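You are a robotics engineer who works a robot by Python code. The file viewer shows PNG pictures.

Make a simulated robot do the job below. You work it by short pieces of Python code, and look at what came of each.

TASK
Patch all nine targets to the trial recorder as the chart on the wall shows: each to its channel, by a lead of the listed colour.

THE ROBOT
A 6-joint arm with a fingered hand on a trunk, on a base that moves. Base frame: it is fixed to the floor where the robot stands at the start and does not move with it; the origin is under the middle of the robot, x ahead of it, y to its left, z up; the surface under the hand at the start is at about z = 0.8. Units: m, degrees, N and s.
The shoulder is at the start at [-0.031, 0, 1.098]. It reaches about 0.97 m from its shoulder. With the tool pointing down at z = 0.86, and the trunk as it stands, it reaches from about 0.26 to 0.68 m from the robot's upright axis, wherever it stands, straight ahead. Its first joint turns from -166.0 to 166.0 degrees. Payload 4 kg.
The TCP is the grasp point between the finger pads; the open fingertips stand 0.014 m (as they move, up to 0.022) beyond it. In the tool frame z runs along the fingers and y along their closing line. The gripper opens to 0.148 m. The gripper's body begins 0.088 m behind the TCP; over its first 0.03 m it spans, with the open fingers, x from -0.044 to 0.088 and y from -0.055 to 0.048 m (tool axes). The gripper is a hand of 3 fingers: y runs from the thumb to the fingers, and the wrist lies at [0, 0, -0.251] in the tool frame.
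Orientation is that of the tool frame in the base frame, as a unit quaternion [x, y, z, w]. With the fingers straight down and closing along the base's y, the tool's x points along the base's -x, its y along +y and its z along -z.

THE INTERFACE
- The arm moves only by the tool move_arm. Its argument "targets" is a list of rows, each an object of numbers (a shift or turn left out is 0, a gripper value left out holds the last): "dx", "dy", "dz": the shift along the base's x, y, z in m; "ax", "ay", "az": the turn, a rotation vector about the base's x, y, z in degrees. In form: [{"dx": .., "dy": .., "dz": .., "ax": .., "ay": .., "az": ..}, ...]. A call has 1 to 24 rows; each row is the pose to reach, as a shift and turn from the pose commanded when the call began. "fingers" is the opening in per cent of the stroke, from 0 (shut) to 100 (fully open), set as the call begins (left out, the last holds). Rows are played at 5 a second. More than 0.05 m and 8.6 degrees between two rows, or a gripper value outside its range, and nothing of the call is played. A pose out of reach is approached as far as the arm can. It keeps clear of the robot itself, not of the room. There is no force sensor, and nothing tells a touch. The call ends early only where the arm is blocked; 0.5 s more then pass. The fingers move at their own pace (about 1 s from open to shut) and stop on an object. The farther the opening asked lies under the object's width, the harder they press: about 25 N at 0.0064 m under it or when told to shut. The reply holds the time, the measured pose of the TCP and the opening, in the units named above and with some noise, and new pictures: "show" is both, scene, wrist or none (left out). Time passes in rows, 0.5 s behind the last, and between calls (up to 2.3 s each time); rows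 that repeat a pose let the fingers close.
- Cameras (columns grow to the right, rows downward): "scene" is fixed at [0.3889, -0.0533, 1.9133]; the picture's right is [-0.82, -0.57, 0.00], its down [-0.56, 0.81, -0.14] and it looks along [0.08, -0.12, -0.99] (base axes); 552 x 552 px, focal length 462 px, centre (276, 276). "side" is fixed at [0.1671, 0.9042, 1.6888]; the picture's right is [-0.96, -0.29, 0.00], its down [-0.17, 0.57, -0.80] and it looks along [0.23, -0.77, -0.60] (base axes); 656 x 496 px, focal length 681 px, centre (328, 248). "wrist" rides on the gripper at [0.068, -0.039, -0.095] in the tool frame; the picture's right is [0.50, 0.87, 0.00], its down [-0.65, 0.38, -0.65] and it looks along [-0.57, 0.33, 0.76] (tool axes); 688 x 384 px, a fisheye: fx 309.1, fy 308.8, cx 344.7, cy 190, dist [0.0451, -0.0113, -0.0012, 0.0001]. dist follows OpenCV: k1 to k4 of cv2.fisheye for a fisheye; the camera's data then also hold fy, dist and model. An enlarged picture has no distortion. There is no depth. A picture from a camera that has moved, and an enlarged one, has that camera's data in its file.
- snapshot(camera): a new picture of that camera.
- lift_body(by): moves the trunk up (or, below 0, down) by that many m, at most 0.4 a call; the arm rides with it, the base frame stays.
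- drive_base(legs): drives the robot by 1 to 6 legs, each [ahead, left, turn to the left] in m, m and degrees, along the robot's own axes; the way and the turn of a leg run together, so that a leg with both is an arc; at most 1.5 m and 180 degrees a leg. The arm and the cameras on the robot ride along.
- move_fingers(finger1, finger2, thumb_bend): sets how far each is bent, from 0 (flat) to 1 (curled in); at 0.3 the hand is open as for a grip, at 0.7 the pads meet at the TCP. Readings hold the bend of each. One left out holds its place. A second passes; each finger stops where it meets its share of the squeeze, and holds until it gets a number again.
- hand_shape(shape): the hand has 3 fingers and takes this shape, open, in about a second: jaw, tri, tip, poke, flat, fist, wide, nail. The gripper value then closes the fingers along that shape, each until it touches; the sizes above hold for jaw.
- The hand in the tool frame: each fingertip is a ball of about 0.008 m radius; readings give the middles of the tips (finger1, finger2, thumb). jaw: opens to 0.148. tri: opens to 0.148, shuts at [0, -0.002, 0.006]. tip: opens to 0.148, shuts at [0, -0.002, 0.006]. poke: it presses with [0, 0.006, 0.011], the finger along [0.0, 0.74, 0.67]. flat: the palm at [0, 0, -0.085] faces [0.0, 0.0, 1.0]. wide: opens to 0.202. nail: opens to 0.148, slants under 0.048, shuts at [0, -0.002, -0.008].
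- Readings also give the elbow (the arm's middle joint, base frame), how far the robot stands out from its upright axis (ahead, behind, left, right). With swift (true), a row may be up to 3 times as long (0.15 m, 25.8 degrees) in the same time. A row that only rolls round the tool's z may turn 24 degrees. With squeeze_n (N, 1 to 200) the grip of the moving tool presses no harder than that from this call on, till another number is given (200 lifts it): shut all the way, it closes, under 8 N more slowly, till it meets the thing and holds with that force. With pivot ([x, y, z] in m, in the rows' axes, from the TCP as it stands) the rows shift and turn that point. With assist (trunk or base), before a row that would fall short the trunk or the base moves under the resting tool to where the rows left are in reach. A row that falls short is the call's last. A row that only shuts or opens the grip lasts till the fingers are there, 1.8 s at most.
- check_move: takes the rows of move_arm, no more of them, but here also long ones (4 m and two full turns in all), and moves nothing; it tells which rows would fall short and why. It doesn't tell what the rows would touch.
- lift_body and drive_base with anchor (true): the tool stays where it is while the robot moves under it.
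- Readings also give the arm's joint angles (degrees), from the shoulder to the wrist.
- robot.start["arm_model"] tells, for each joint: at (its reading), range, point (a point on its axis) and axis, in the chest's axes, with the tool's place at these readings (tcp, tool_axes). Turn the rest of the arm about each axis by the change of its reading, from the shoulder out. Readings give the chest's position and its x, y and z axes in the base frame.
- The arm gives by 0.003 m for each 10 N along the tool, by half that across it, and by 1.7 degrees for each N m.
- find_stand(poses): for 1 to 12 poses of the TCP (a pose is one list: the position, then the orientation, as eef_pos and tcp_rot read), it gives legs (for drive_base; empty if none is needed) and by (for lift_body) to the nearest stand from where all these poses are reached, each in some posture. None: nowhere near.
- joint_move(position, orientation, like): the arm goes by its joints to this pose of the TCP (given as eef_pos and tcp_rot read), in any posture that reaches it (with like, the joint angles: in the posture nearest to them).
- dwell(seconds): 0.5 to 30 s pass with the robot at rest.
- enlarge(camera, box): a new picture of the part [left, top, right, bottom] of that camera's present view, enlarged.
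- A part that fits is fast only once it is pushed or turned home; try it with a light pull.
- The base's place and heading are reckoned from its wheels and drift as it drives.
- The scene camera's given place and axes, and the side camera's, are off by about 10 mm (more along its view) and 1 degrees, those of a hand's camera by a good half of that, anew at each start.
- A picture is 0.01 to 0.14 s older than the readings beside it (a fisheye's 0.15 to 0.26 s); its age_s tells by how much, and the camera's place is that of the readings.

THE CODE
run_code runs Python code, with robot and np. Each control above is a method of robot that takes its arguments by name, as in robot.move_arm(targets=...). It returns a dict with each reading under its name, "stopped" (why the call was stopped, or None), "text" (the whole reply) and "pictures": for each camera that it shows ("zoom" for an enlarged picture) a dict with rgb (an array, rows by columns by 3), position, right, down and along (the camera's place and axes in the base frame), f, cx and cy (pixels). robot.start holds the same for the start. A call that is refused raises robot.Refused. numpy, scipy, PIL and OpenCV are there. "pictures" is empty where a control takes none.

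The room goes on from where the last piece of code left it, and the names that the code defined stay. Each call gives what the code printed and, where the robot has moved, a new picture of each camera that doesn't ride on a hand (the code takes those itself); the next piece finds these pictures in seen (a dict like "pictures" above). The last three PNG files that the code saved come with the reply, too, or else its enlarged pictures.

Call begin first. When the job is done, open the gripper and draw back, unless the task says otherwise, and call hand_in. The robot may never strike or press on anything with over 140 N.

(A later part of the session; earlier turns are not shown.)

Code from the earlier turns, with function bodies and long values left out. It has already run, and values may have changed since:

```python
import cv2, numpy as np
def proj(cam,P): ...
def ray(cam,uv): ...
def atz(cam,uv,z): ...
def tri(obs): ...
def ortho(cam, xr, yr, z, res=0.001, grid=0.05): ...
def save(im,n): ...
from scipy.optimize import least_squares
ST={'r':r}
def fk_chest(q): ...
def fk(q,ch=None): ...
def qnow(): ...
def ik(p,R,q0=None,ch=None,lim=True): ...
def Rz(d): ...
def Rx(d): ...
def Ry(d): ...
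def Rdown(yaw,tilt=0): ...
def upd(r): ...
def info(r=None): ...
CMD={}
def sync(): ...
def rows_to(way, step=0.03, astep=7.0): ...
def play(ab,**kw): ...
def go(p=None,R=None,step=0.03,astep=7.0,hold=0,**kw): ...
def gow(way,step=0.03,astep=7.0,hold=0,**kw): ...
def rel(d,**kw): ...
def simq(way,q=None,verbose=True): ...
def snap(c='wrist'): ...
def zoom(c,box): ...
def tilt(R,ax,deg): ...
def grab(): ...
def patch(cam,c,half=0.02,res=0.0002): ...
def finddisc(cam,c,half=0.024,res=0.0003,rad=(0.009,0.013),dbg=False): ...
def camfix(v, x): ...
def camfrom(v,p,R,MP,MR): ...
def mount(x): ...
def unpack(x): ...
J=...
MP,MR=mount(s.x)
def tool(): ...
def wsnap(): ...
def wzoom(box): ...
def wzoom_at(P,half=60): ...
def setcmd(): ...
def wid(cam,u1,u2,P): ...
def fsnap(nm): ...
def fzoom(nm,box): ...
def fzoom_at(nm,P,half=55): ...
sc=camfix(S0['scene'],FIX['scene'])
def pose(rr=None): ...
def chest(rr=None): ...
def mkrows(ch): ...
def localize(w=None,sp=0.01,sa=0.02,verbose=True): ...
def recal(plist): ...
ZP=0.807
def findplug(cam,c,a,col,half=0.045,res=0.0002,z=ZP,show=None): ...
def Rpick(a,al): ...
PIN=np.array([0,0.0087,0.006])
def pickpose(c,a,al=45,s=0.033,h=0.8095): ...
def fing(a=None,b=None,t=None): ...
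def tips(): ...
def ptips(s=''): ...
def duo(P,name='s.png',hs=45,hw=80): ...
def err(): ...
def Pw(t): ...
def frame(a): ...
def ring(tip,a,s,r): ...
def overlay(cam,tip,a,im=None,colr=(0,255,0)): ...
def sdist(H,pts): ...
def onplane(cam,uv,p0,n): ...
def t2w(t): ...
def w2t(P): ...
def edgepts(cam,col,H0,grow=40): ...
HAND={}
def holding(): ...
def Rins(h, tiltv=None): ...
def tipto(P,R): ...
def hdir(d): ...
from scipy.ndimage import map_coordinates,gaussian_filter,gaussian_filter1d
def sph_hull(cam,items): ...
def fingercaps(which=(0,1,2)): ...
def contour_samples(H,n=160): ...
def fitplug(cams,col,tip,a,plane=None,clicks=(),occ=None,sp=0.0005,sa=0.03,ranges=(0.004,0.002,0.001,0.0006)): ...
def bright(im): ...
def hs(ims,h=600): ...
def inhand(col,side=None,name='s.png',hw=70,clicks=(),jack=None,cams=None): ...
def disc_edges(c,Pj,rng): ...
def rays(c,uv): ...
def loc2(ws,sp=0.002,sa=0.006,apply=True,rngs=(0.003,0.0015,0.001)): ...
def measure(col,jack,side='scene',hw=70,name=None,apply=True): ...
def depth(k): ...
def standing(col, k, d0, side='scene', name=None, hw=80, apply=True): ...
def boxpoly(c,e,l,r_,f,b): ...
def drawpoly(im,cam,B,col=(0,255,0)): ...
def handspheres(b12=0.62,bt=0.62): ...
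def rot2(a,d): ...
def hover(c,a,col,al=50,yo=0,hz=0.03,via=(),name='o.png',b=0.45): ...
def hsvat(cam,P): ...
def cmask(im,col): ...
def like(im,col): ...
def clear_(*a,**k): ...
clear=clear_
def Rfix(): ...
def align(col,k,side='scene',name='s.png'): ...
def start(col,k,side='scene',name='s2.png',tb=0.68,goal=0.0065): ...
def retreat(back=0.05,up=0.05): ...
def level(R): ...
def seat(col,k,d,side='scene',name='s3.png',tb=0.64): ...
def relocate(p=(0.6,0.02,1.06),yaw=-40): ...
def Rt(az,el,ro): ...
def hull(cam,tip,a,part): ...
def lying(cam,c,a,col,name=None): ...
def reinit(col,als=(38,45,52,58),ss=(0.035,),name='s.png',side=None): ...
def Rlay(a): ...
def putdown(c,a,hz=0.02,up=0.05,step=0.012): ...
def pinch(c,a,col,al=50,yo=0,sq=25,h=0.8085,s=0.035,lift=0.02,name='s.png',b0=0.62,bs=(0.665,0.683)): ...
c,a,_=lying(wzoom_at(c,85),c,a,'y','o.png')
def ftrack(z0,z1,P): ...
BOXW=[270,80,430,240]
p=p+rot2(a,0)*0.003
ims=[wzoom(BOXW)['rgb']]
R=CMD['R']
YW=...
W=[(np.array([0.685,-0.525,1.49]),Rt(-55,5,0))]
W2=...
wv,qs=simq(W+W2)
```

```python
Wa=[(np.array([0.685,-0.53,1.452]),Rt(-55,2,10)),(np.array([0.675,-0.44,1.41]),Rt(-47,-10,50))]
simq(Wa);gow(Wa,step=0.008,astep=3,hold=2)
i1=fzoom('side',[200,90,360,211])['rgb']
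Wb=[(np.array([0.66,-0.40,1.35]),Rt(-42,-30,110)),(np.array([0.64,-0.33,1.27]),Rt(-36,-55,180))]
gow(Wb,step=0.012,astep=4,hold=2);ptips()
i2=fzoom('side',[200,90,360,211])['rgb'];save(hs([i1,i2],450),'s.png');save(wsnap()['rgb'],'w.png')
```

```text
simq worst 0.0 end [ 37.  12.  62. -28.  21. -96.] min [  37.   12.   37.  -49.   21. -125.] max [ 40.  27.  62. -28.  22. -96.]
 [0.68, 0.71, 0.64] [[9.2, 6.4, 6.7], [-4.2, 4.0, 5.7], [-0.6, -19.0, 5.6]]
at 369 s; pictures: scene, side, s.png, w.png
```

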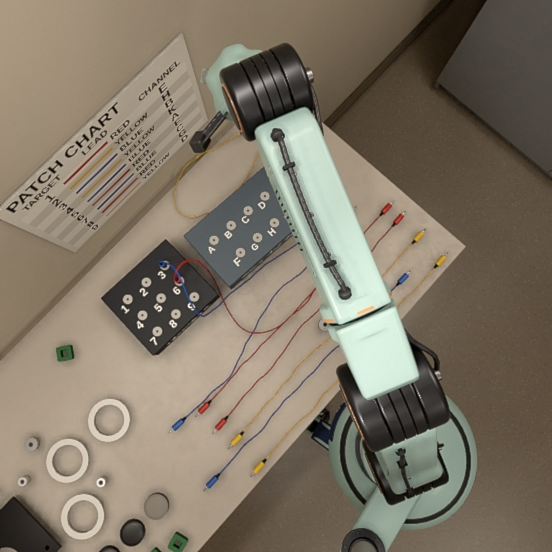

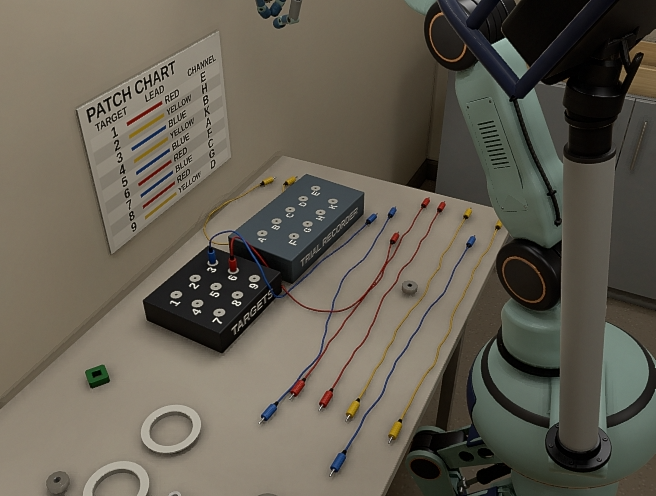

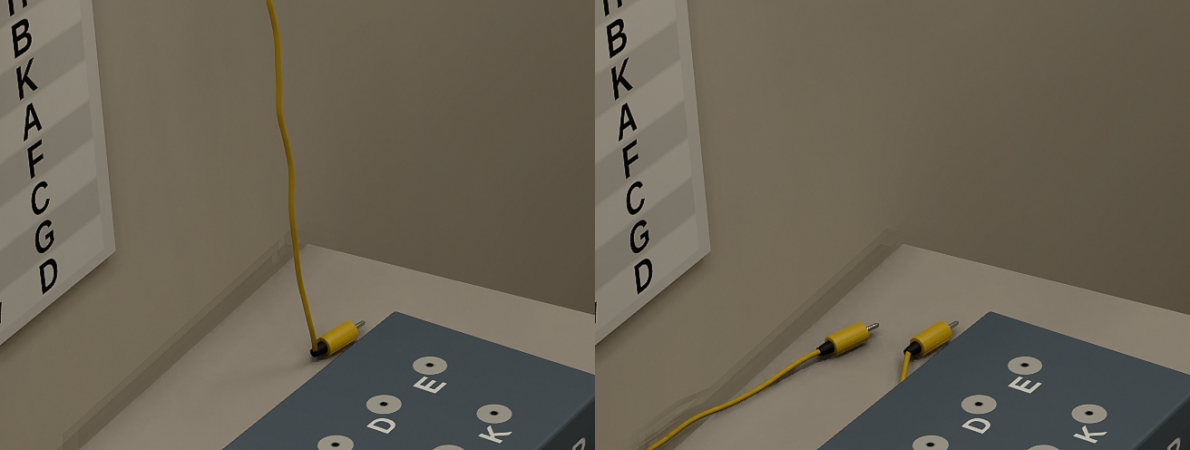

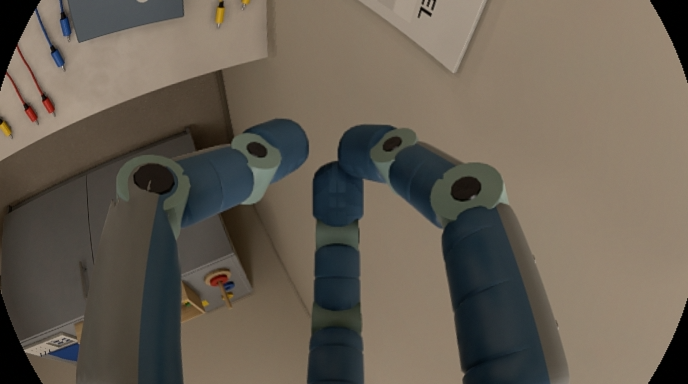

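```python
fing(0.45,0.45,0.45)
W=[(np.array([0.55,-0.28,1.2]),Rdown(-20)),(np.array([0.42,-0.38,1.1]),Rdown(0))]
simq(W);gow(W,hold=3)
def top(xr=(0.1,0.92),yr=(-0.62,0.36),name='top.png',res=0.0008,z=ZP,zoomed=True):
    cs=[np.array([x,y,z]) for x in xr for y in yr];uv=proj(sc,cs);lo=np.clip(uv.min(0),0,552);hi=np.clip(uv.max(0),0,552);m=(lo+hi)/2;hh=min(276,(hi-lo).max()/2);m=np.clip(m,hh,552-hh)
    cam=fzoom('scene',[m[0]-hh,m[1]-hh,m[0]+hh,m[1]+hh]) if hh<260 else fsnap('scene')
    im=ortho(cam,xr,yr,z,res,0.05)
    if name: save(im,name)
    return cam
cam=top((0.55,0.88),(-0.6,0.0),res=0.0005)
za=fzoom_at('scene',(0.68,-0.46,0.807),46);save(za['rgb'],'s.png')
```

```text
simq worst 0.0 end [  53.   14.   79.    9.   81. -144.] min [  36.   14.   46.    6.   70. -144.] max [ 53.  22.  79.  16. 103.  -8.]
at 376 s; pictures: scene, side, top.png, s.png
```

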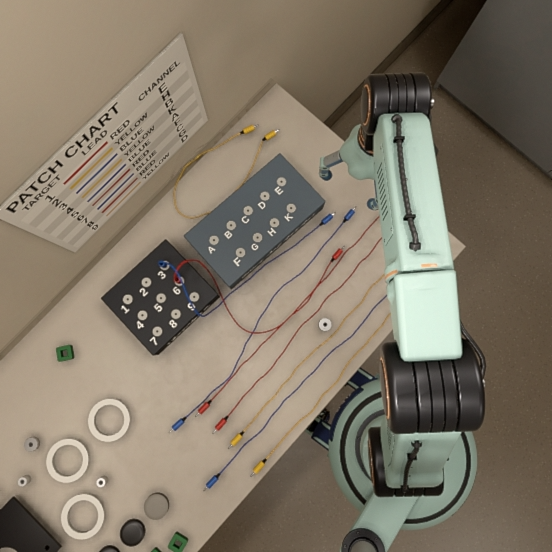

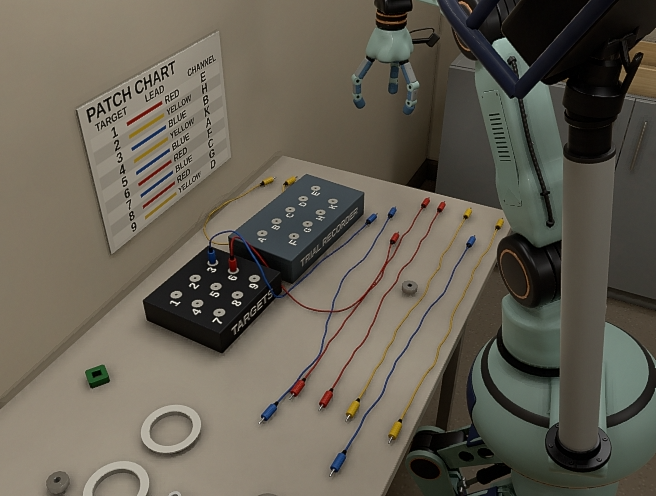

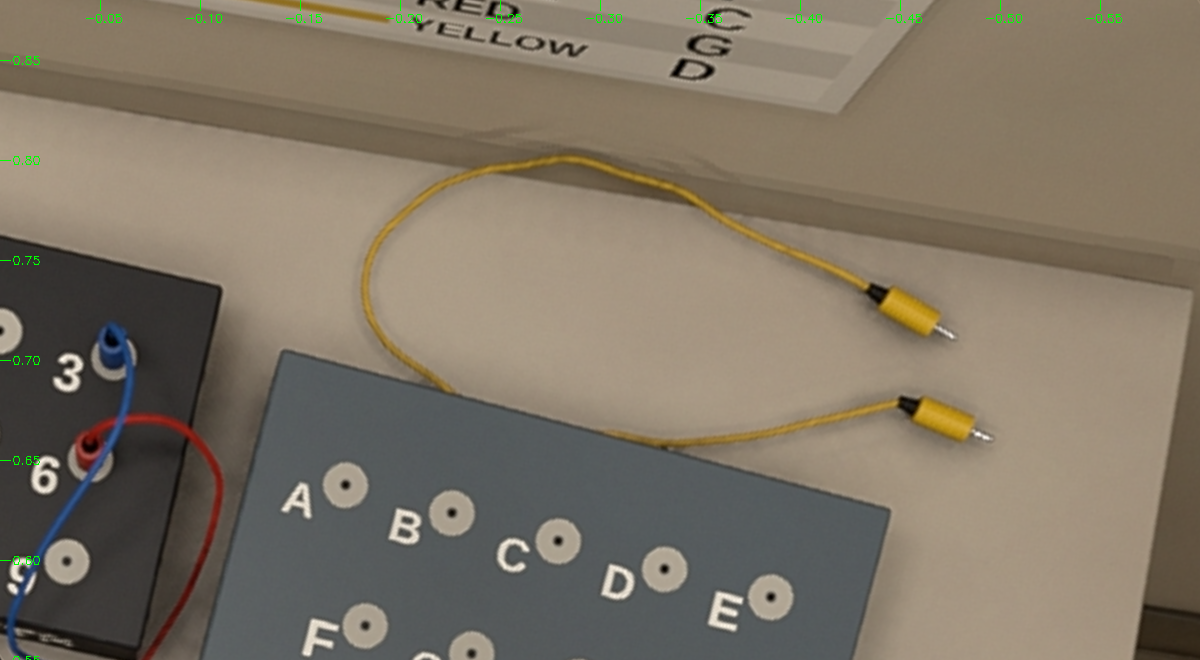

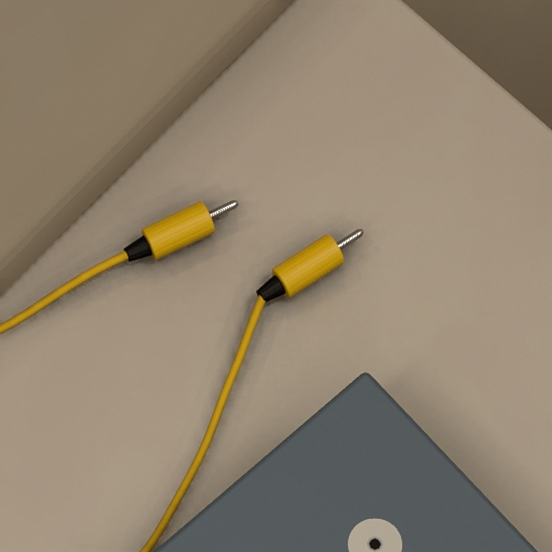

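```python
def pinch(c,a,col,al=50,yo=0,sq=25,h=0.8082,s=0.0335,lift=0.02,name='s.png',b0=0.62,bs=(0.7,)):
    c=np.array([c[0],c[1],ZP]);a=rot2(a,0);R=Rpick(rot2(a,yo),al);P=c-a*(s-0.028);P[2]=h;p=P-R@PIN
    print('clear',clear(p,R,b0,0.45))
    fing(b0,b0)
    gow([(p+[0,0,max(0.02,CMD['p'][2]-p[2])],R),(p+[0,0,0.02],R)],step=0.015,squeeze_n=sq);go(p+[0,0,0.003],R,step=0.006,hold=1)
    fing(0.642,0.642);go(p,R,hold=2);ptips('down')
    for b in bs: fing(b,b);ptips(str(b))
    rel((0,0,lift),step=0.004,hold=2);fing(t=0.61);ptips('up')
    if not holding(): print('NOT HOLDING');save(wsnap()['rgb'],name);return False
    reinit(col,als=(al-4,al+1),ss=(s,),name=name);return True
c,a=findplug(za,(0.671,-0.472),hdir(-107),'y')
for yo in [0,4,7,10]:
    p,R=pickpose(c,rot2(a,yo),al=50,s=0.034,h=0.808);print(yo,clear(p,R,0.62,0.45),ik(p,R,[25,70,50,-50,70,-80]))
c,a=hover(c,a,'y',al=50,yo=6,hz=0.09,via=[(np.array([0.6,-0.44,1.02]),Rpick(hdir(-100),35))],b=0.38)
ok=pinch(c,a,'y',al=50,yo=5)
```

```text
plug [ 0.6704 -0.4717  0.807 ] dir -112.4 area 410
0 [(-14.3, 'wr3', 'wall'), (17.4, 'f1mid', 'box1'), (22.8, 'wr2', 'wall')] (array([ 23.3603,  78.9265,  12.0821, -46.4878,  80.963 , -82.6531]), np.float64(7.045349192971899))
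4 [(-0.7, 'wr3', 'wall'), (13.5, 'f1mid', 'box1'), (19.5, 'f1c', 'box1')] (array([ 23.39  ,  73.4037,  23.7247, -47.7639,  74.8758, -80.5932]), np.float64(1.8078257197420882e-13))
7 [(9.5, 'wr3', 'wall'), (10.7, 'f1mid', 'box1'), (16.2, 'f1c', 'box1')] (array([ 23.4795,  68.2449,  34.625 , -49.6305,  68.7586, -77.9014]), np.float64(5.902097771816413e-13))
10 [(8.0, 'f1mid', 'box1'), (13.0, 'f1c', 'box1'), (16.5, 'f1d', 'box1')] (array([ 23.6154,  64.9107,  41.7414, -51.4621,  64.0113, -76.5104]), np.float64(1.5764720624271346e-12))
simq worst 0.0 end [ 23.  70.  32. -49.  71. -78.] min [  23.   15.   32.  -49.   64. -137.] max [ 49.  70.  79.   4.  75. -78.]
clear hover [(6.0, 'wr3', 'wall'), (10.0, 'f1tip', 'box1'), (13.7, 'f1a', 'box1')] down [(6.0, 'wr3', 'wall'), (11.6, 'f1mid', 'box1'), (17.3, 'f1c', 'box1')]
plug [ 0.6706 -0.4715  0.807 ] dir -112.4 area 407
  fit [ 0.6708 -0.4703  0.8073] dir -112.0 pitch -1.0 [141]
clear [(3.2, 'wr3', 'wall'), (12.8, 'f1mid', 'box1'), (18.6, 'f1c', 'box1')]
down [0.65, 0.64, 0.45] [[15.2, 8.2, 5.9], [-17.2, 10.6, 5.4], [0.0, -55.4, 5.9]]
0.7 [0.66, 0.65, 0.45] [[13.2, 7.0, 7.5], [-14.6, 7.7, 8.0], [0.0, -55.4, 5.9]]
up [0.65, 0.64, 0.61] [[11.3, 8.7, 8.1], [-14.4, 10.7, 8.0], [0.0, -24.4, 6.2]]
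inhand tip [ -0.2 -10.6  36.2] alpha 51.1 skew 0.9 s 34.7 beyond 2.0 halfgap 12.8 n [90]
at 390 s; pictures: scene, side, o.png, s.png
```

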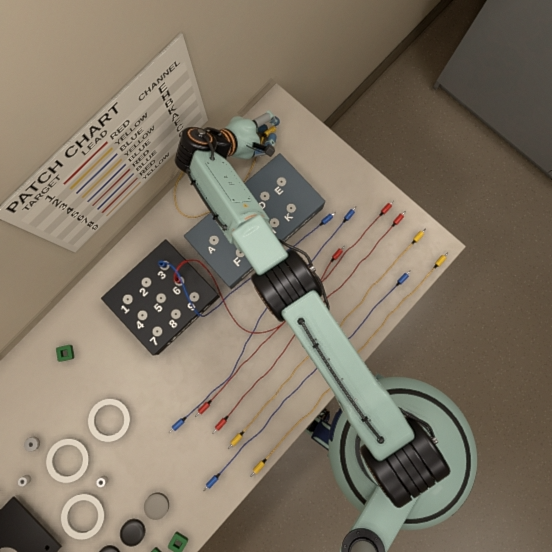

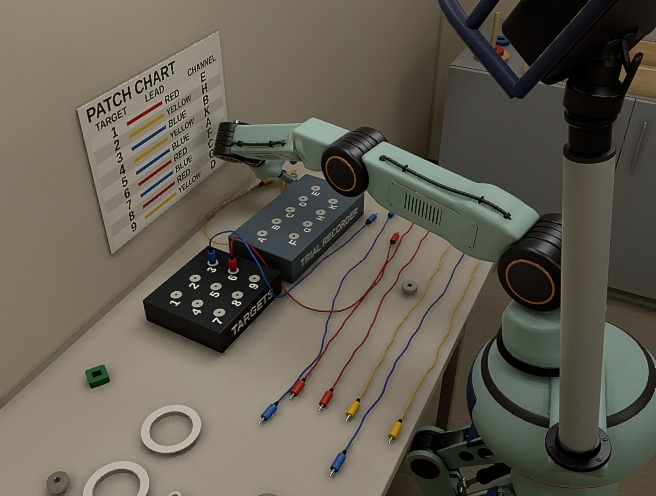

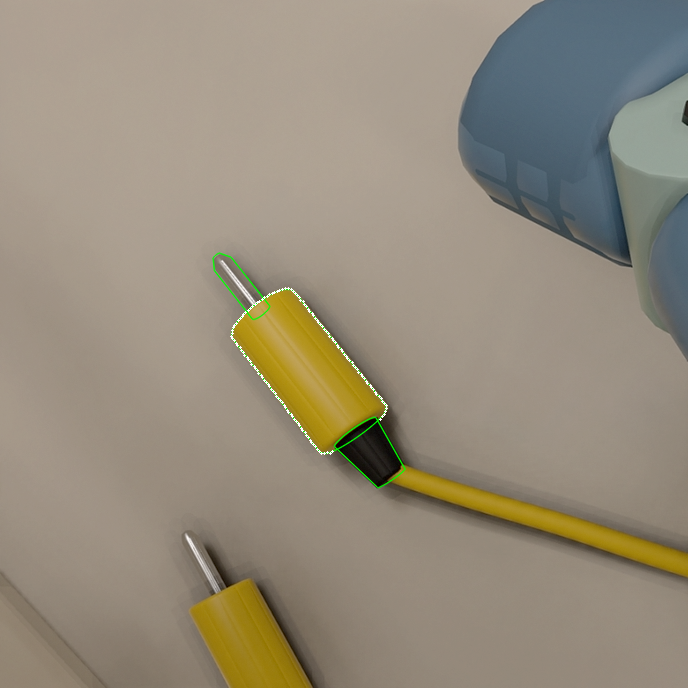

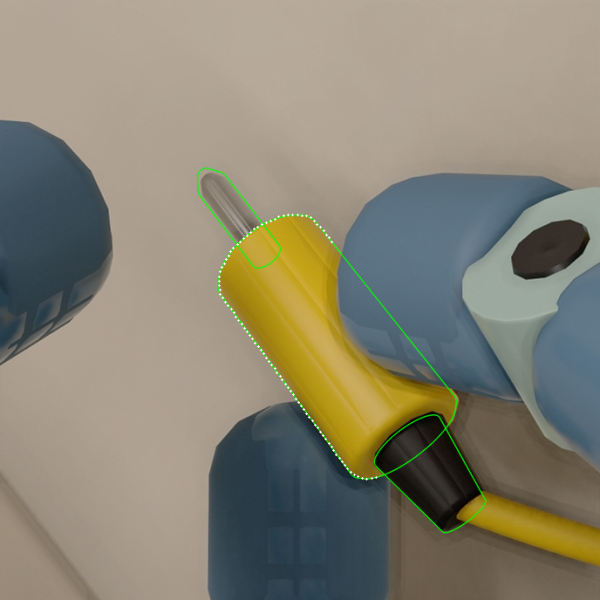

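```python
def carry(way,col,step=0.02,astep=6,check=True):
    wv,qs=simq(way)
    cl=[clear(p,R,0.66,0.62,n=1)[0] for p,R in rows_to(way,0.03,8)];print('min clear',min(cl))
    if wv>1: raise RuntimeError('unreachable')
    ab=rows_to(way,step,astep);ab+=[ab[-1]]*3
    for i in range(0,len(ab),20):
        play(ab[i:i+20])
        if check and not holding(): ptips('LOST');raise RuntimeError('lost the plug')
    ptips('carried')
R=Rins(hdir(118))
way=[(np.array([0.67,-0.45,0.93]),Rpick(hdir(-103),45)),(np.array([0.675,-0.33,0.96]),Rpick(hdir(-130),10)),(np.array([0.71,-0.22,1.0]),Rpick(hdir(180),-20)),(np.array([0.755,-0.10,1.04]),Rpick(hdir(150),-35)),(np.array([0.755,0.02,1.02]),R),(np.array([0.735,0.03,0.94]),R),(tipto(J['2']+[0,0,0.025],R),R)]
carry(way,'y');fing(t=0.64)
im=measure('y','2',name='s.png');save(HAND['w']['rgb'],'w.png')
```

```text
simq worst 0.0 end [-16.  31.  88. -53.  55. 109.] min [-17.  20.  27. -53.  38. -87.] max [ 27.  63.  88.  15.  91. 109.]
min clear (8.2, 'wr3', 'wall')
carried [0.65, 0.64, 0.61] [[11.3, 8.7, 8.1], [-14.4, 10.7, 8.0], [0.0, -24.4, 6.2]]
loc2 124579K2 inl 333/343 [ 0.02  1.04 -0.27] [ 0.12 -0.06  0.14]
inhand tip [ -1.3 -11.3  36.4] alpha 49.1 skew -0.6 s 35.2 beyond 2.6 halfgap 12.8 n [85, 63]
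  tip-jack [-1.14  1.05 24.15] lean [-2.2  1.1]
at 401 s; pictures: scene, side, s.png, w.png
```

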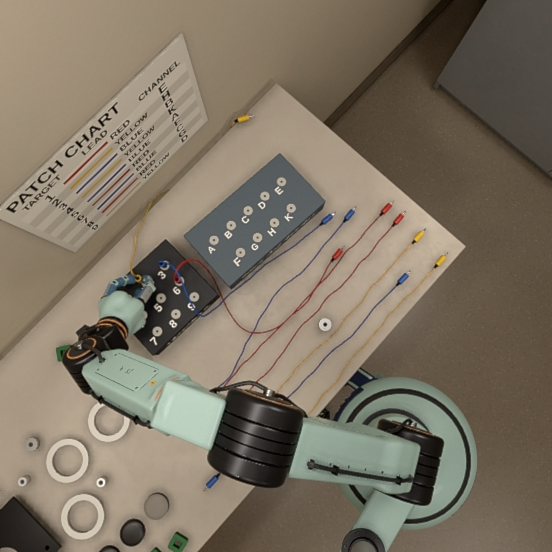

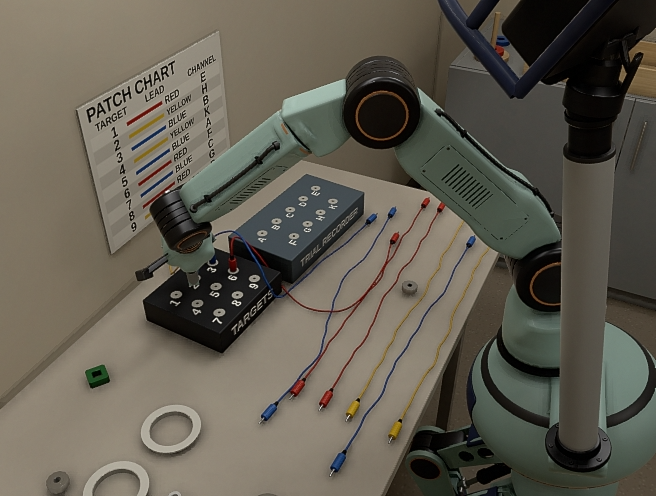

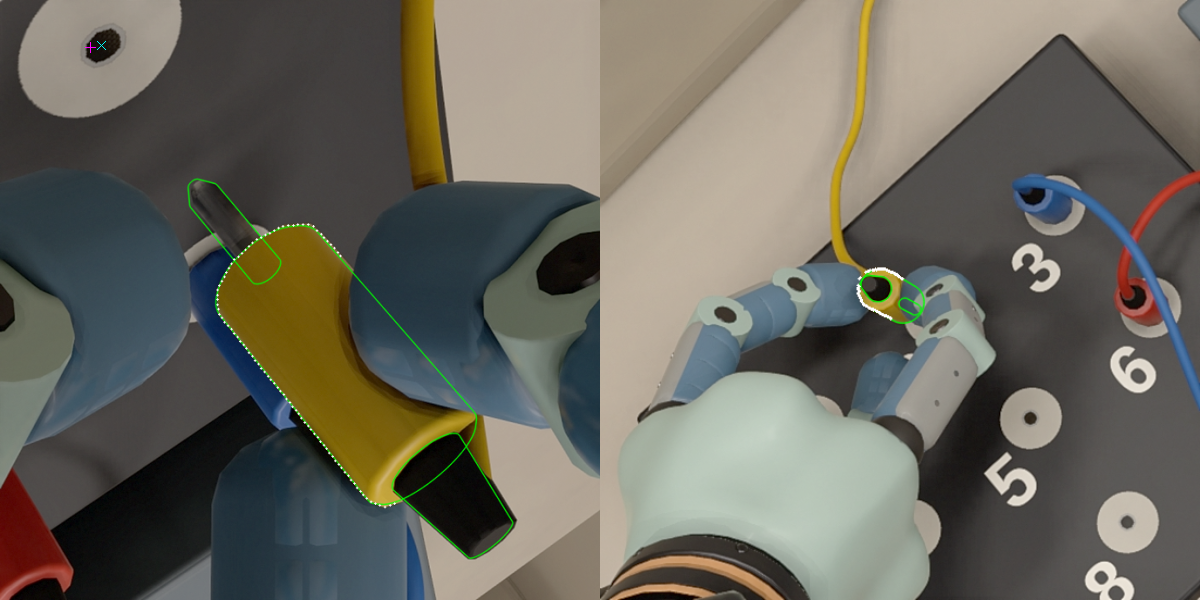

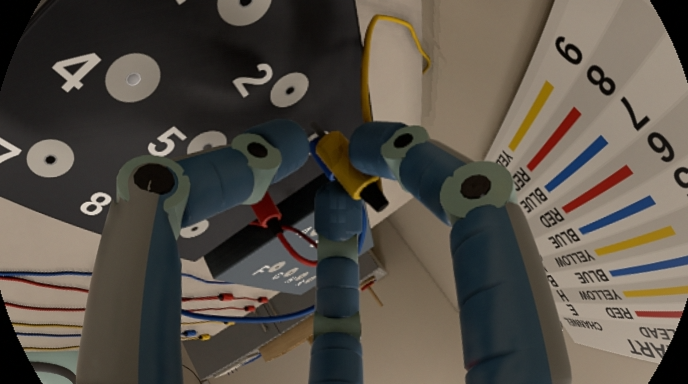

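```python
align('y','2');d=start('y','2');print(d)
```

```text
loc2 123467923 inl 370/399 [-0.31 -0.37  0.45] [ 0.06  0.3  -0.02]
inhand tip [ -1.4 -11.2  36.5] alpha 49.4 skew -0.9 s 35.2 beyond 2.6 halfgap 12.8 n [81, 44]
  tip-jack [-0.51 -0.55  8.41] lean [-0.4 -0.4]
loc2 1234679236 inl 377/411 [ 0.02 -0.18 -0.51] [-0.03 -0.02  0.02]
inhand tip [ -1.6 -11.5  36.3] alpha 48.9 skew -1.2 s 35.2 beyond 2.6 halfgap 12.8 n [79, 49]
  tip-jack [-0.3   0.03  1.97] lean [-0.6  0.3]
clear [(4.9, 'thtip', 'box0'), (7.3, 'tha', 'box0'), (11.2, 'thdist', 'box0'), (13.2, 'thb', 'box0')]
loc2 123467923 inl 328/378 [-0.38  0.16  0.58] [-0.08 -0.01 -0.03]
inhand tip [ -1.6 -10.9  35.8] alpha 48.5 skew -1.2 s 34.4 beyond 2.9 halfgap 12.8 n [80, 41]
  tip-jack [-0.31  0.01 -3.13] lean [-0.8  0.5]
loc2 1246792 inl 307/334 [-0.23 -0.44  0.26] [-0.07  0.01 -0.09]
inhand tip [-1.2 -9.  32.3] alpha 42.6 skew -1.0 s 29.9 beyond 5.5 halfgap 11.9 n [63, 55]
  tip-jack [-0.32  0.29 -3.63] lean [-3.4  5.7]
loc2 1246792 inl 299/337 [-0.76  0.33  0.26] [-0.06  0.   -0.07]
inhand tip [-1.3 -7.  31.3] alpha 40.6 skew -0.1 s 26.7 beyond 7.1 halfgap 11.6 n [27, 85]
  tip-jack [-0.48  0.22 -3.5 ] lean [-3.6  7.9]
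loc2 1246792 inl 280/308 [-0.38  0.2   1.16] [-0.09 -0.01 -0.07]
inhand tip [-1.5 -6.5 30.3] alpha 38.8 skew 0.1 s 25.5 beyond 7.4 halfgap 11.6 n [31, 78]
  tip-jack [-0.51  0.19 -3.54] lean [-4.3  9.6]
0.003542141488015016
at 410 s; pictures: scene, side, s.png, s2.png
```

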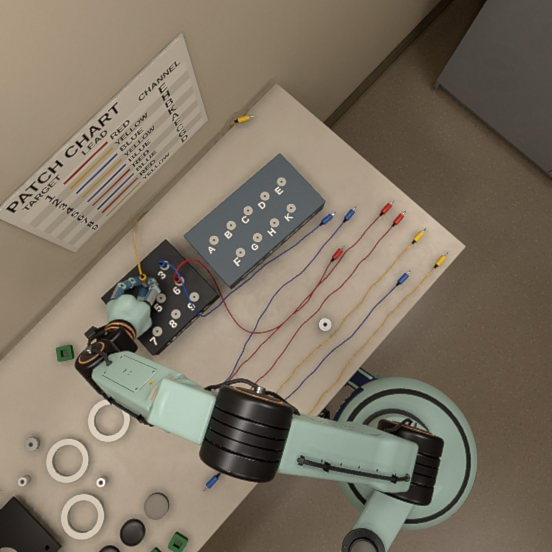

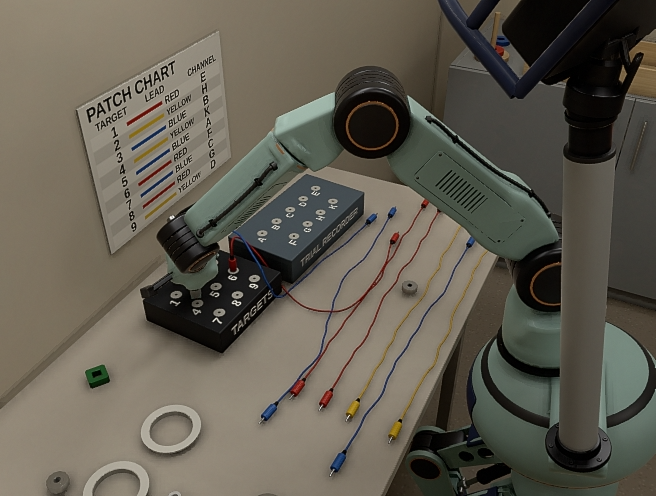

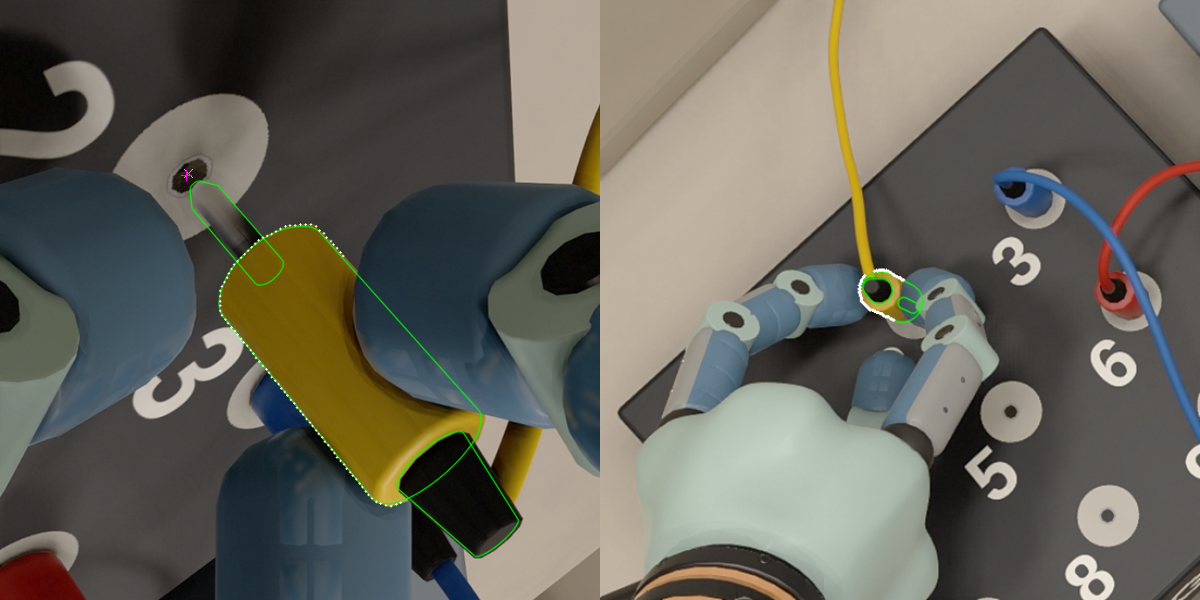

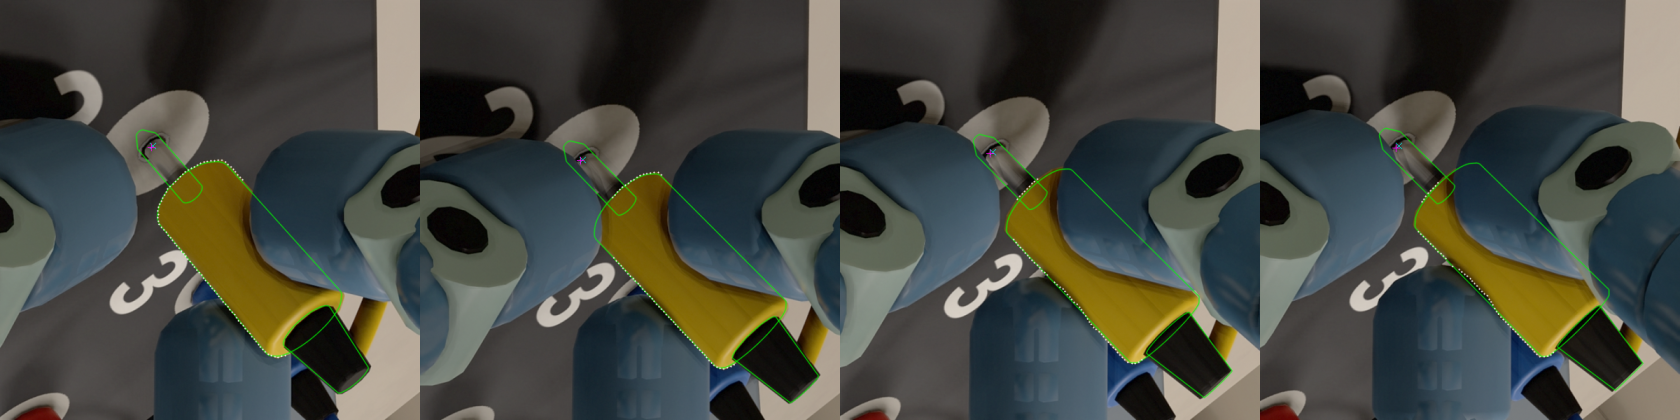

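```python
ptips();h=hdir(118)
rel(h*0.002+[0,0,0.0012],hold=1);rel(h*0.0025,hold=2);i1=measure('y','2',apply=False);ptips()
rel((0,0,0.001),hold=2);i2=measure('y','2',apply=False);ptips()
save(hs([i1,i2[:,:600]],500),'s.png')
```

```text
[0.66, 0.65, 0.68] [[10.5, 7.6, 9.0], [-12.6, 9.8, 8.0], [0.5, -11.5, 5.6]]
loc2 14679G26 inl 292/324 [-0.12  0.39  0.11] [ 0.02  0.07 -0.05]
inhand tip [-1.7 -1.9 32.9] alpha 41.7 skew 0.7 s 23.2 beyond 11.4 halfgap 9.6 n [0, 80]
  tip-jack [ 0.04 -0.2  -2.37] lean [-2.5  7.5]
 [0.67, 0.65, 0.68] [[7.6, 6.9, 10.1], [-11.6, 8.8, 7.8], [0.5, -11.5, 5.6]]
loc2 124679G2 inl 279/314 [-0.18  0.44 -0.72] [-0.07 -0.01  0.  ]
inhand tip [-1.8 -1.9 32.9] alpha 41.7 skew 0.5 s 23.2 beyond 11.4 halfgap 9.6 n [0, 86]
  tip-jack [-0.06 -0.2  -2.22] lean [-2.6  7.3]
 [0.67, 0.65, 0.68] [[7.6, 6.9, 10.1], [-11.6, 8.8, 7.8], [0.5, -11.5, 5.6]]
at 412 s; pictures: scene, side, s.png
```

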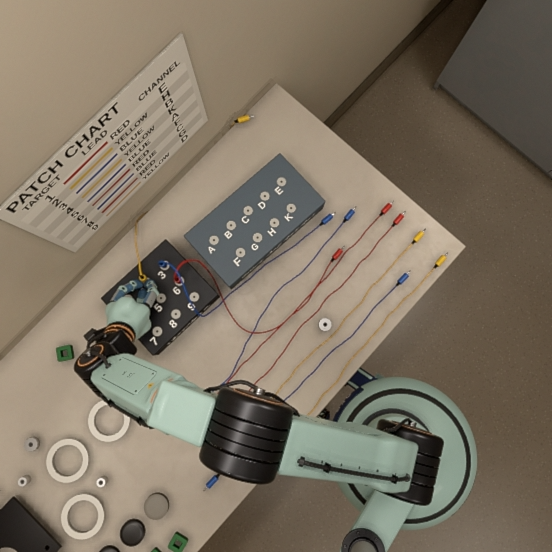

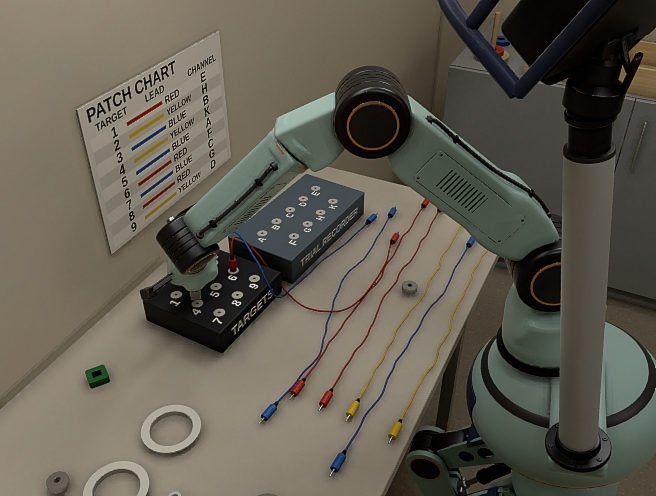

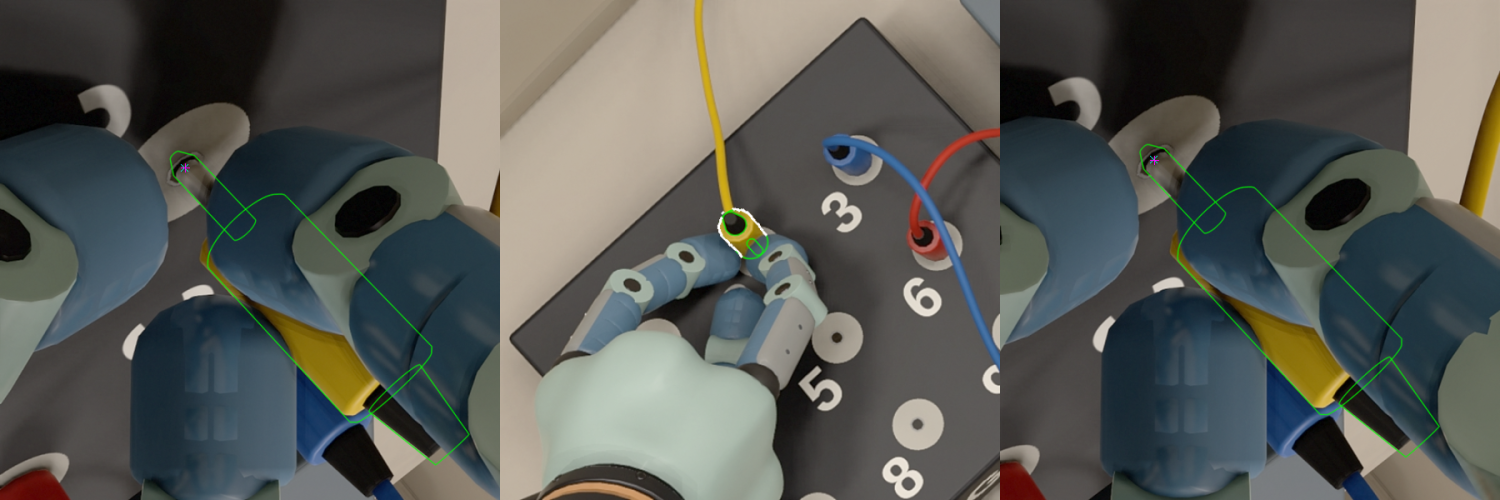

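```python
def fitstand(cams,col,k,d0,a0,occ):
    # axis forced through the jack's mouth
    a0=np.array(a0,float);a0/=np.linalg.norm(a0)
    return fitplug(cams,col,J[k]+a0*d0,a0,occ=occ,thru=J[k])
import inspect
def fitplug(cams,col,tip,a,plane=None,clicks=(),occ=None,sp=0.0005,sa=0.03,ranges=(0.004,0.002,0.001,0.0006),thru=None):
    a,u,v=frame(np.array(a,float));tip=np.array(tip,float)
    def un(x):
        aa=a+x[3]*u+x[4]*v;aa/=np.linalg.norm(aa);mid=tip-a*0.028+x[:3];return mid+aa*0.028,aa
    x=np.zeros(5);Ls=[gaussian_filter(like(c['rgb'],col),1.0) for c in cams];Ms=[cv2.dilate(cmask(c['rgb'],col).astype(np.uint8),np.ones((3,3),np.uint8)) for c in cams]
    for rng in ranges:
        t0,a0=un(x);E=[]
        for ci,(c,Lk,M) in enumerate(zip(cams,Ls,Ms)):
            sc_=np.linalg.norm(t0-a0*0.028-c['position'])/c['f'];P,N=contour_samples(hull(c,t0,a0,'body'))
            k=np.arange(-max(rng/sc_,3),max(rng/sc_,3)+.01,0.5);Q=P[:,None]+k[None,:,None]*N[:,None]
            V=map_coordinates(Lk,[Q[...,1]-0.5,Q[...,0]-0.5],order=1,mode='nearest');G=-np.gradient(V,axis=1)
            Qi=Q-3*N[:,None];ins=map_coordinates(M,[Qi[...,1]-0.5,Qi[...,0]-0.5],order=0)>0
            G=G*ins;j=G.argmax(1);ii=np.arange(len(P));ok=(G[ii,j]>1.5)&(j>0)&(j<len(k)-1);pts=Q[ii,j]
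            for Hh in (occ[ci] if occ else []): ok&=sdist(Hh,pts)>0
            toward=(c['position']-t0)@a0
            ok&=sdist(hull(c,t0,a0,'rel' if toward<-0.028 else 'pin'),pts)>0.0006/sc_
            E.append((pts[ok],sc_))
        fs=max(rng/6,0.0001)
        def f(x):
            t,aa=un(x);out=[]
            for c,(pts,sc_) in zip(cams,E):
                if len(pts): out.append(sdist(hull(c,t,aa,'body'),pts)*sc_/fs)
            for c,uv,s_ in clicks: out.append(np.repeat((proj(c,t-aa*s_)[0]-uv)*np.linalg.norm(t-c['position'])/c['f']/fs,20)*0.5)
            if plane is not None:
                out.append(np.repeat([((t-aa*0.033)-plane[0])@plane[1]/sp,aa@plane[1]/sa],10)*0.4)
            if thru is not None:
                q=t+aa*(thru[2]-t[2])/aa[2];out.append(np.repeat((q-thru)[:2]/0.0003,100)*0.3)
            out.append(x/np.array([0.01,0.01,0.01,0.5,0.5]))
            return np.concatenate(out)
        x=least_squares(f,x,loss='cauchy',x_scale=[1e-3]*3+[0.03]*2,jac=lambda x:np.array([(f(x+e)-f(x-e))/(2*e.sum()) for e in np.diag([3e-5]*3+[2e-3]*2)]).T,max_nfev=25).x
    t,aa=un(x);ims=[]
    for ci,(c,(pts,sc_)) in enumerate(zip(cams,E)):
        im=overlay(c,t,aa,bright(c['rgb']))
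        for q in pts: cv2.circle(im,(int(q[0]),int(q[1])),1,(255,255,255),-1)
        ims.append(im)
    HAND['npts']=[int((np.abs(sdist(hull(c,t,aa,'body'),pts))*sc_<0.0002).sum()) if len(pts) else 0 for c,(pts,sc_) in zip(cams,E)]
    return t,aa,ims
def occl(cams,mid):
    occ=[]
    for c in cams:
        o=[]
        for cp in fingercaps():
            if np.linalg.norm(t2w(cp[0])-c['position'])<np.linalg.norm(mid-c['position'])+0.003:
                o.append(sph_hull(c,[(t2w(cp[0]),0.0098),(t2w(cp[0]+(cp[1]-cp[0])*0.3),0.0115),(t2w(cp[1]),0.0115)]))
        occ.append(o)
    return occ
def standing(col,k,d0,side='scene',name=None,hw=80,apply=True,a0=(0,0,-1.)):
    mid=J[k]+[0,0,0.025-d0];p0,R0_=tool()
    w=wsnap();z=wzoom_at(mid,hw);loc2([w,z]);HAND['w']=w
    cams=[camfrom(z,CMD['p'],CMD['R'],MP,MR)]
    for sd_ in ([side] if isinstance(side,str) else side or []): cams.append(fzoom_at(sd_,mid,55 if sd_=='side' else 46))
    t,aa,ims=fitstand(cams,col,k,d0,a0,occl(cams,mid))
    d=J[k][2]-t[2];print('standing',k,'depth %.2f'%(d*1000),'tip off',((t-J[k])[:2]*1000).round(2),'lean',np.degrees(aa[:2]).round(1),HAND['npts'])
    HAND['true']=tool()
    if not apply: CMD['p'],CMD['R']=p0,R0_
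    im=hs(ims)
    if name: save(im,name)
    return d,t,aa,im
rel(h*0.004,step=0.002,hold=1);fing(0.63,0.63);fing(0.58,0.58);rel((0,0,0.009),step=0.003,hold=3);ptips()
d,t,aa,im=standing('y','2',0.0035,a0=(-0.06,0.14,-1),name='s.png')
```

```text
[0.57, 0.57, 0.68] [[27.7, 15.2, 6.0], [-28.5, 16.1, 6.6], [0.5, -11.5, 5.6]]
loc2 1234679236 inl 401/446 [-0.35 -0.11 -0.66] [-0.01 -0.03 -0.03]
standing 2 depth 3.03 tip off [-0.02  0.21] lean [-3.   6.9] [138, 90]
at 416 s; pictures: scene, side, s.png
```

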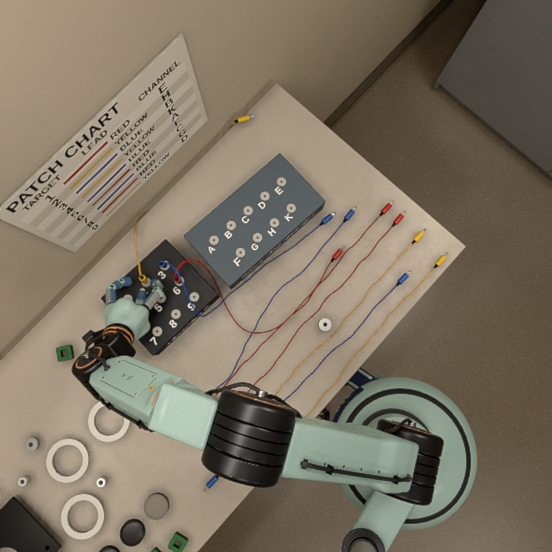

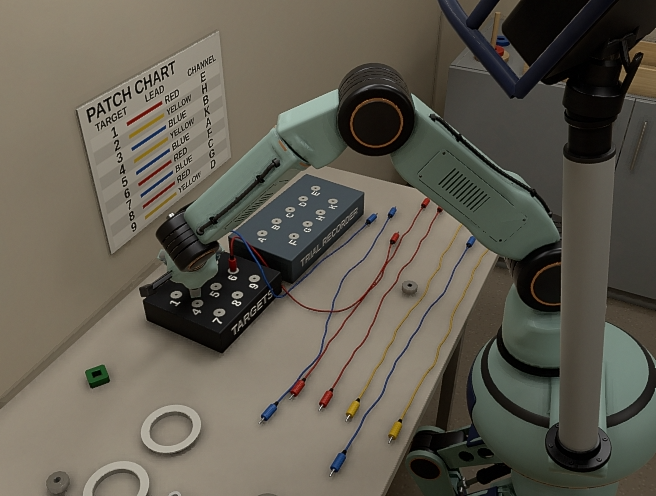

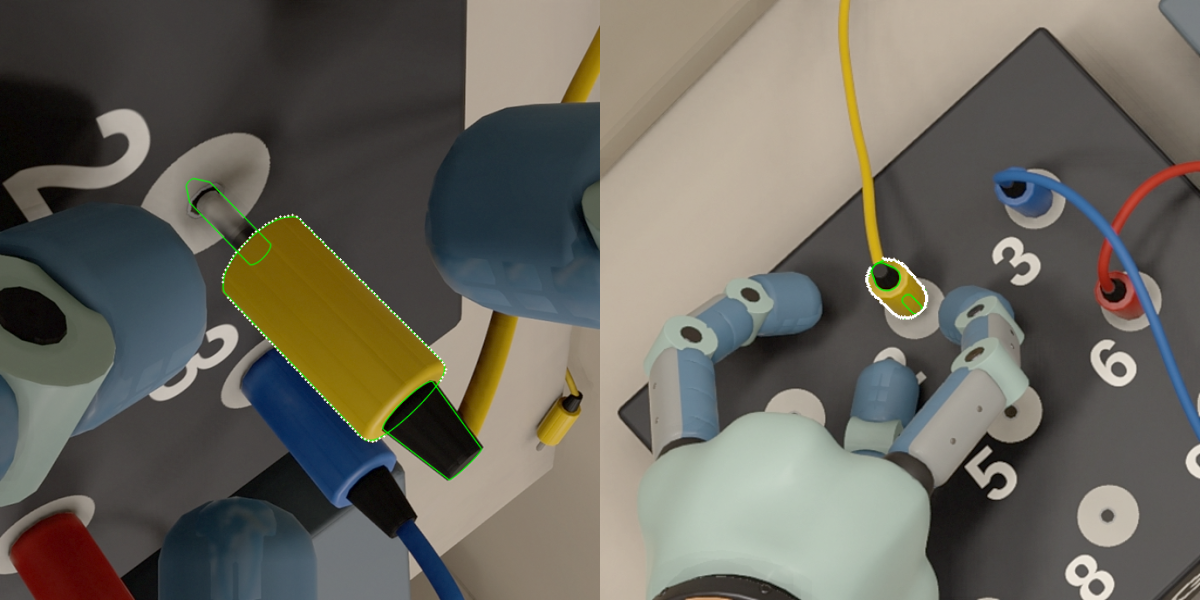

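```python
def regrip(col,k,t,aa,hdeg,tiltd=30,s=0.035,past=0.0005):
    h=hdir(hdeg);R=Rpick(h,-tiltd);P=t-aa*s-h*past;p=P-R@np.array([0,0.008,0.0065])
    print('clear',clear(p,R,0.62,0.64,n=4))
    if ST['r']['bend'][2]>0.65: rel((0,0,0.003),hold=0);fing(t=0.64)
    go(p+h*0.004,R,step=0.004,astep=3,hold=0);fing(0.62,0.62);go(p,R,hold=2);fing(0.64,0.64);fing(0.7,0.7);ptips('shut')
    HAND['tip']=w2t(t);HAND['a']=R.T@aa
    return measure(col,k,apply=False)
i1=regrip('y','2',t,aa,118)
tt=HAND['true'][0]+HAND['true'][1]@HAND['tip'];av=HAND['true'][1]@HAND['a']
sh=(J['2']-(tt-av*0.035))*[1,1,0];print(sh*1000)
rel(sh+[0,0,-0.0005],step=0.0015,hold=2);i2=measure('y','2',apply=False);ptips()
save(hs([i1[:,:600],i2],500),'s.png')
```

```text
clear [(9.6, 'thtip', 'box0'), (14.2, 'tha', 'box0'), (20.3, 'thdist', 'box0'), (23.0, 'f2tip', 'plug3')]
shut [0.66, 0.65, 0.64] [[12.4, 6.0, 9.2], [-13.3, 5.8, 10.2], [0.2, -18.5, 6.7]]
loc2 124679C2 inl 313/330 [0.48 0.83 1.73] [-0.33 -0.18 -0.06]
inhand tip [ -0.5 -14.9  36.5] alpha 54.0 skew 0.4 s 33.9 beyond -1.0 halfgap 12.8 n [70, 42]
  tip-jack [ 0.01  0.17 -4.  ] lean [-2.3  5.1]
[-1.4207  2.9692 -0.    ]
loc2 1246792 inl 298/314 [0.02 0.34 2.27] [-0.3  -0.25 -0.07]
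inhand tip [ -0.3 -12.5  39.1] alpha 59.8 skew 0.7 s 34.7 beyond -1.1 halfgap 12.8 n [63, 31]
  tip-jack [-0.15 -0.14 -4.98] lean [0.7 0.2]
 [0.66, 0.65, 0.64] [[12.4, 6.0, 9.2], [-13.3, 5.8, 10.2], [0.2, -18.5, 6.7]]
at 424 s; pictures: scene, side, s.png
```

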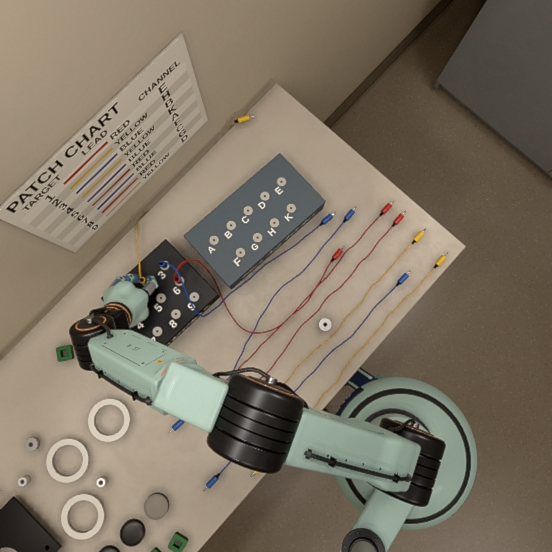

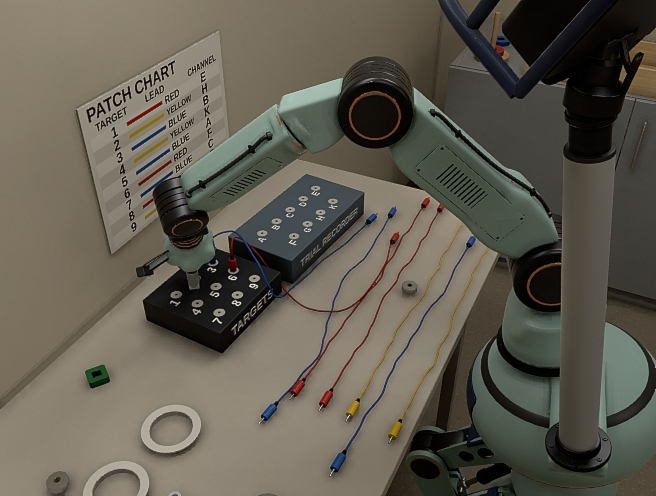

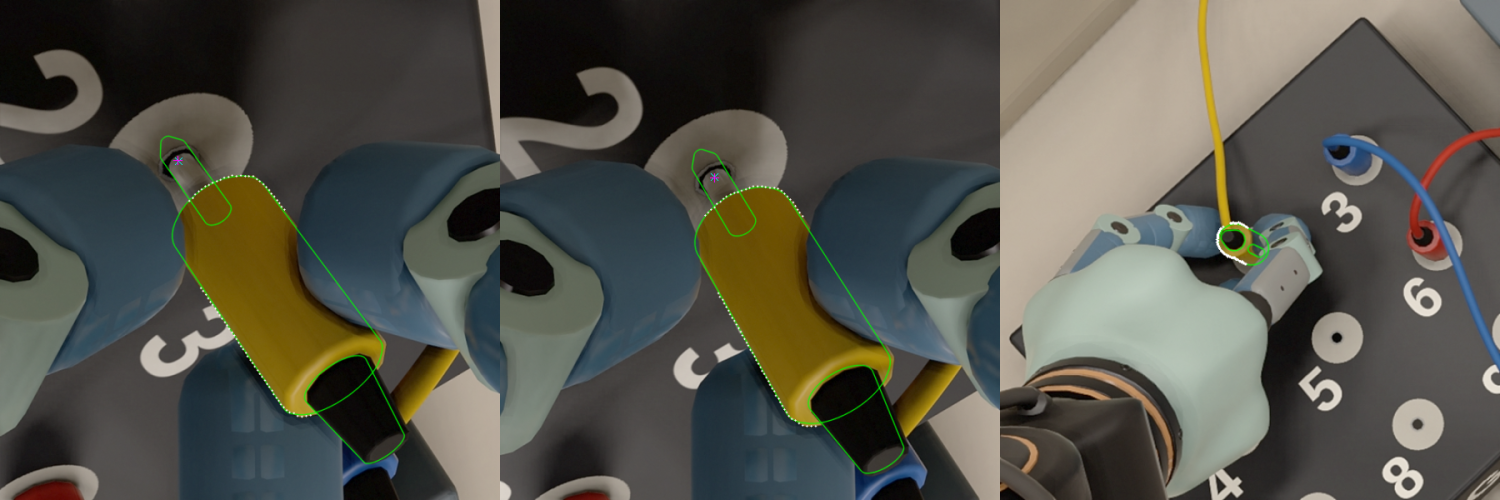

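```python
ims=[];d=depth('2')
for i in range(6):
    rel((0,0,-0.0025),step=0.0015,hold=2);ims.append(measure('y','2',apply=False)[:,:600]);d1=depth('2');g=d1-d;d=d1;ptips()
    if d>0.0132 or (g<0.0002 and i>1): break
save(hs(ims[-3:],450),'s.png')
```

```text
loc2 1246792 inl 284/304 [0.04 0.38 1.92] [-0.3  -0.23 -0.05]
inhand tip [ -0.3 -12.5  38.9] alpha 59.8 skew 0.7 s 34.5 beyond -1.2 halfgap 12.8 n [64, 28]
  tip-jack [-0.13 -0.08 -7.66] lean [0.7 0.2]
 [0.66, 0.65, 0.64] [[12.4, 6.0, 9.2], [-13.3, 5.8, 10.2], [0.2, -18.5, 6.7]]
loc2 1246792 inl 295/308 [0.12 0.6  2.69] [-0.3  -0.3  -0.03]
inhand tip [ -0.5 -11.9  38. ] alpha 60.3 skew 0.2 s 33.4 beyond -1.5 halfgap 12.8 n [65, 35]
  tip-jack [-0.23  0.04 -8.32] lean [ 0.6 -0.5]
 [0.66, 0.65, 0.64] [[12.4, 6.0, 9.2], [-13.3, 5.8, 10.2], [0.2, -18.5, 6.7]]
loc2 1246792 inl 298/315 [0.27 0.78 2.62] [-0.32 -0.26 -0.01]
inhand tip [ -1.  -10.6  36.2] alpha 62.0 skew -0.5 s 31.1 beyond -2.1 halfgap 12.8 n [64, 36]
  tip-jack [-0.38 -0.24 -8.67] lean [ 0.8 -2.3]
 [0.66, 0.65, 0.64] [[12.4, 6.0, 9.2], [-13.3, 5.8, 10.2], [0.2, -18.5, 6.7]]
loc2 146792 inl 283/300 [0.48 0.73 3.14] [-0.3  -0.26 -0.01]
inhand tip [-1.1 -9.8 34.4] alpha 62.1 skew -0.7 s 29.2 beyond -2.3 halfgap 12.8 n [64, 36]
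  tip-jack [-0.39 -0.17 -8.7 ] lean [ 0.6 -2.5]
 [0.66, 0.65, 0.64] [[12.4, 6.0, 9.2], [-13.3, 5.8, 10.2], [0.2, -18.5, 6.7]]
at 427 s; pictures: scene, side, s.png
```

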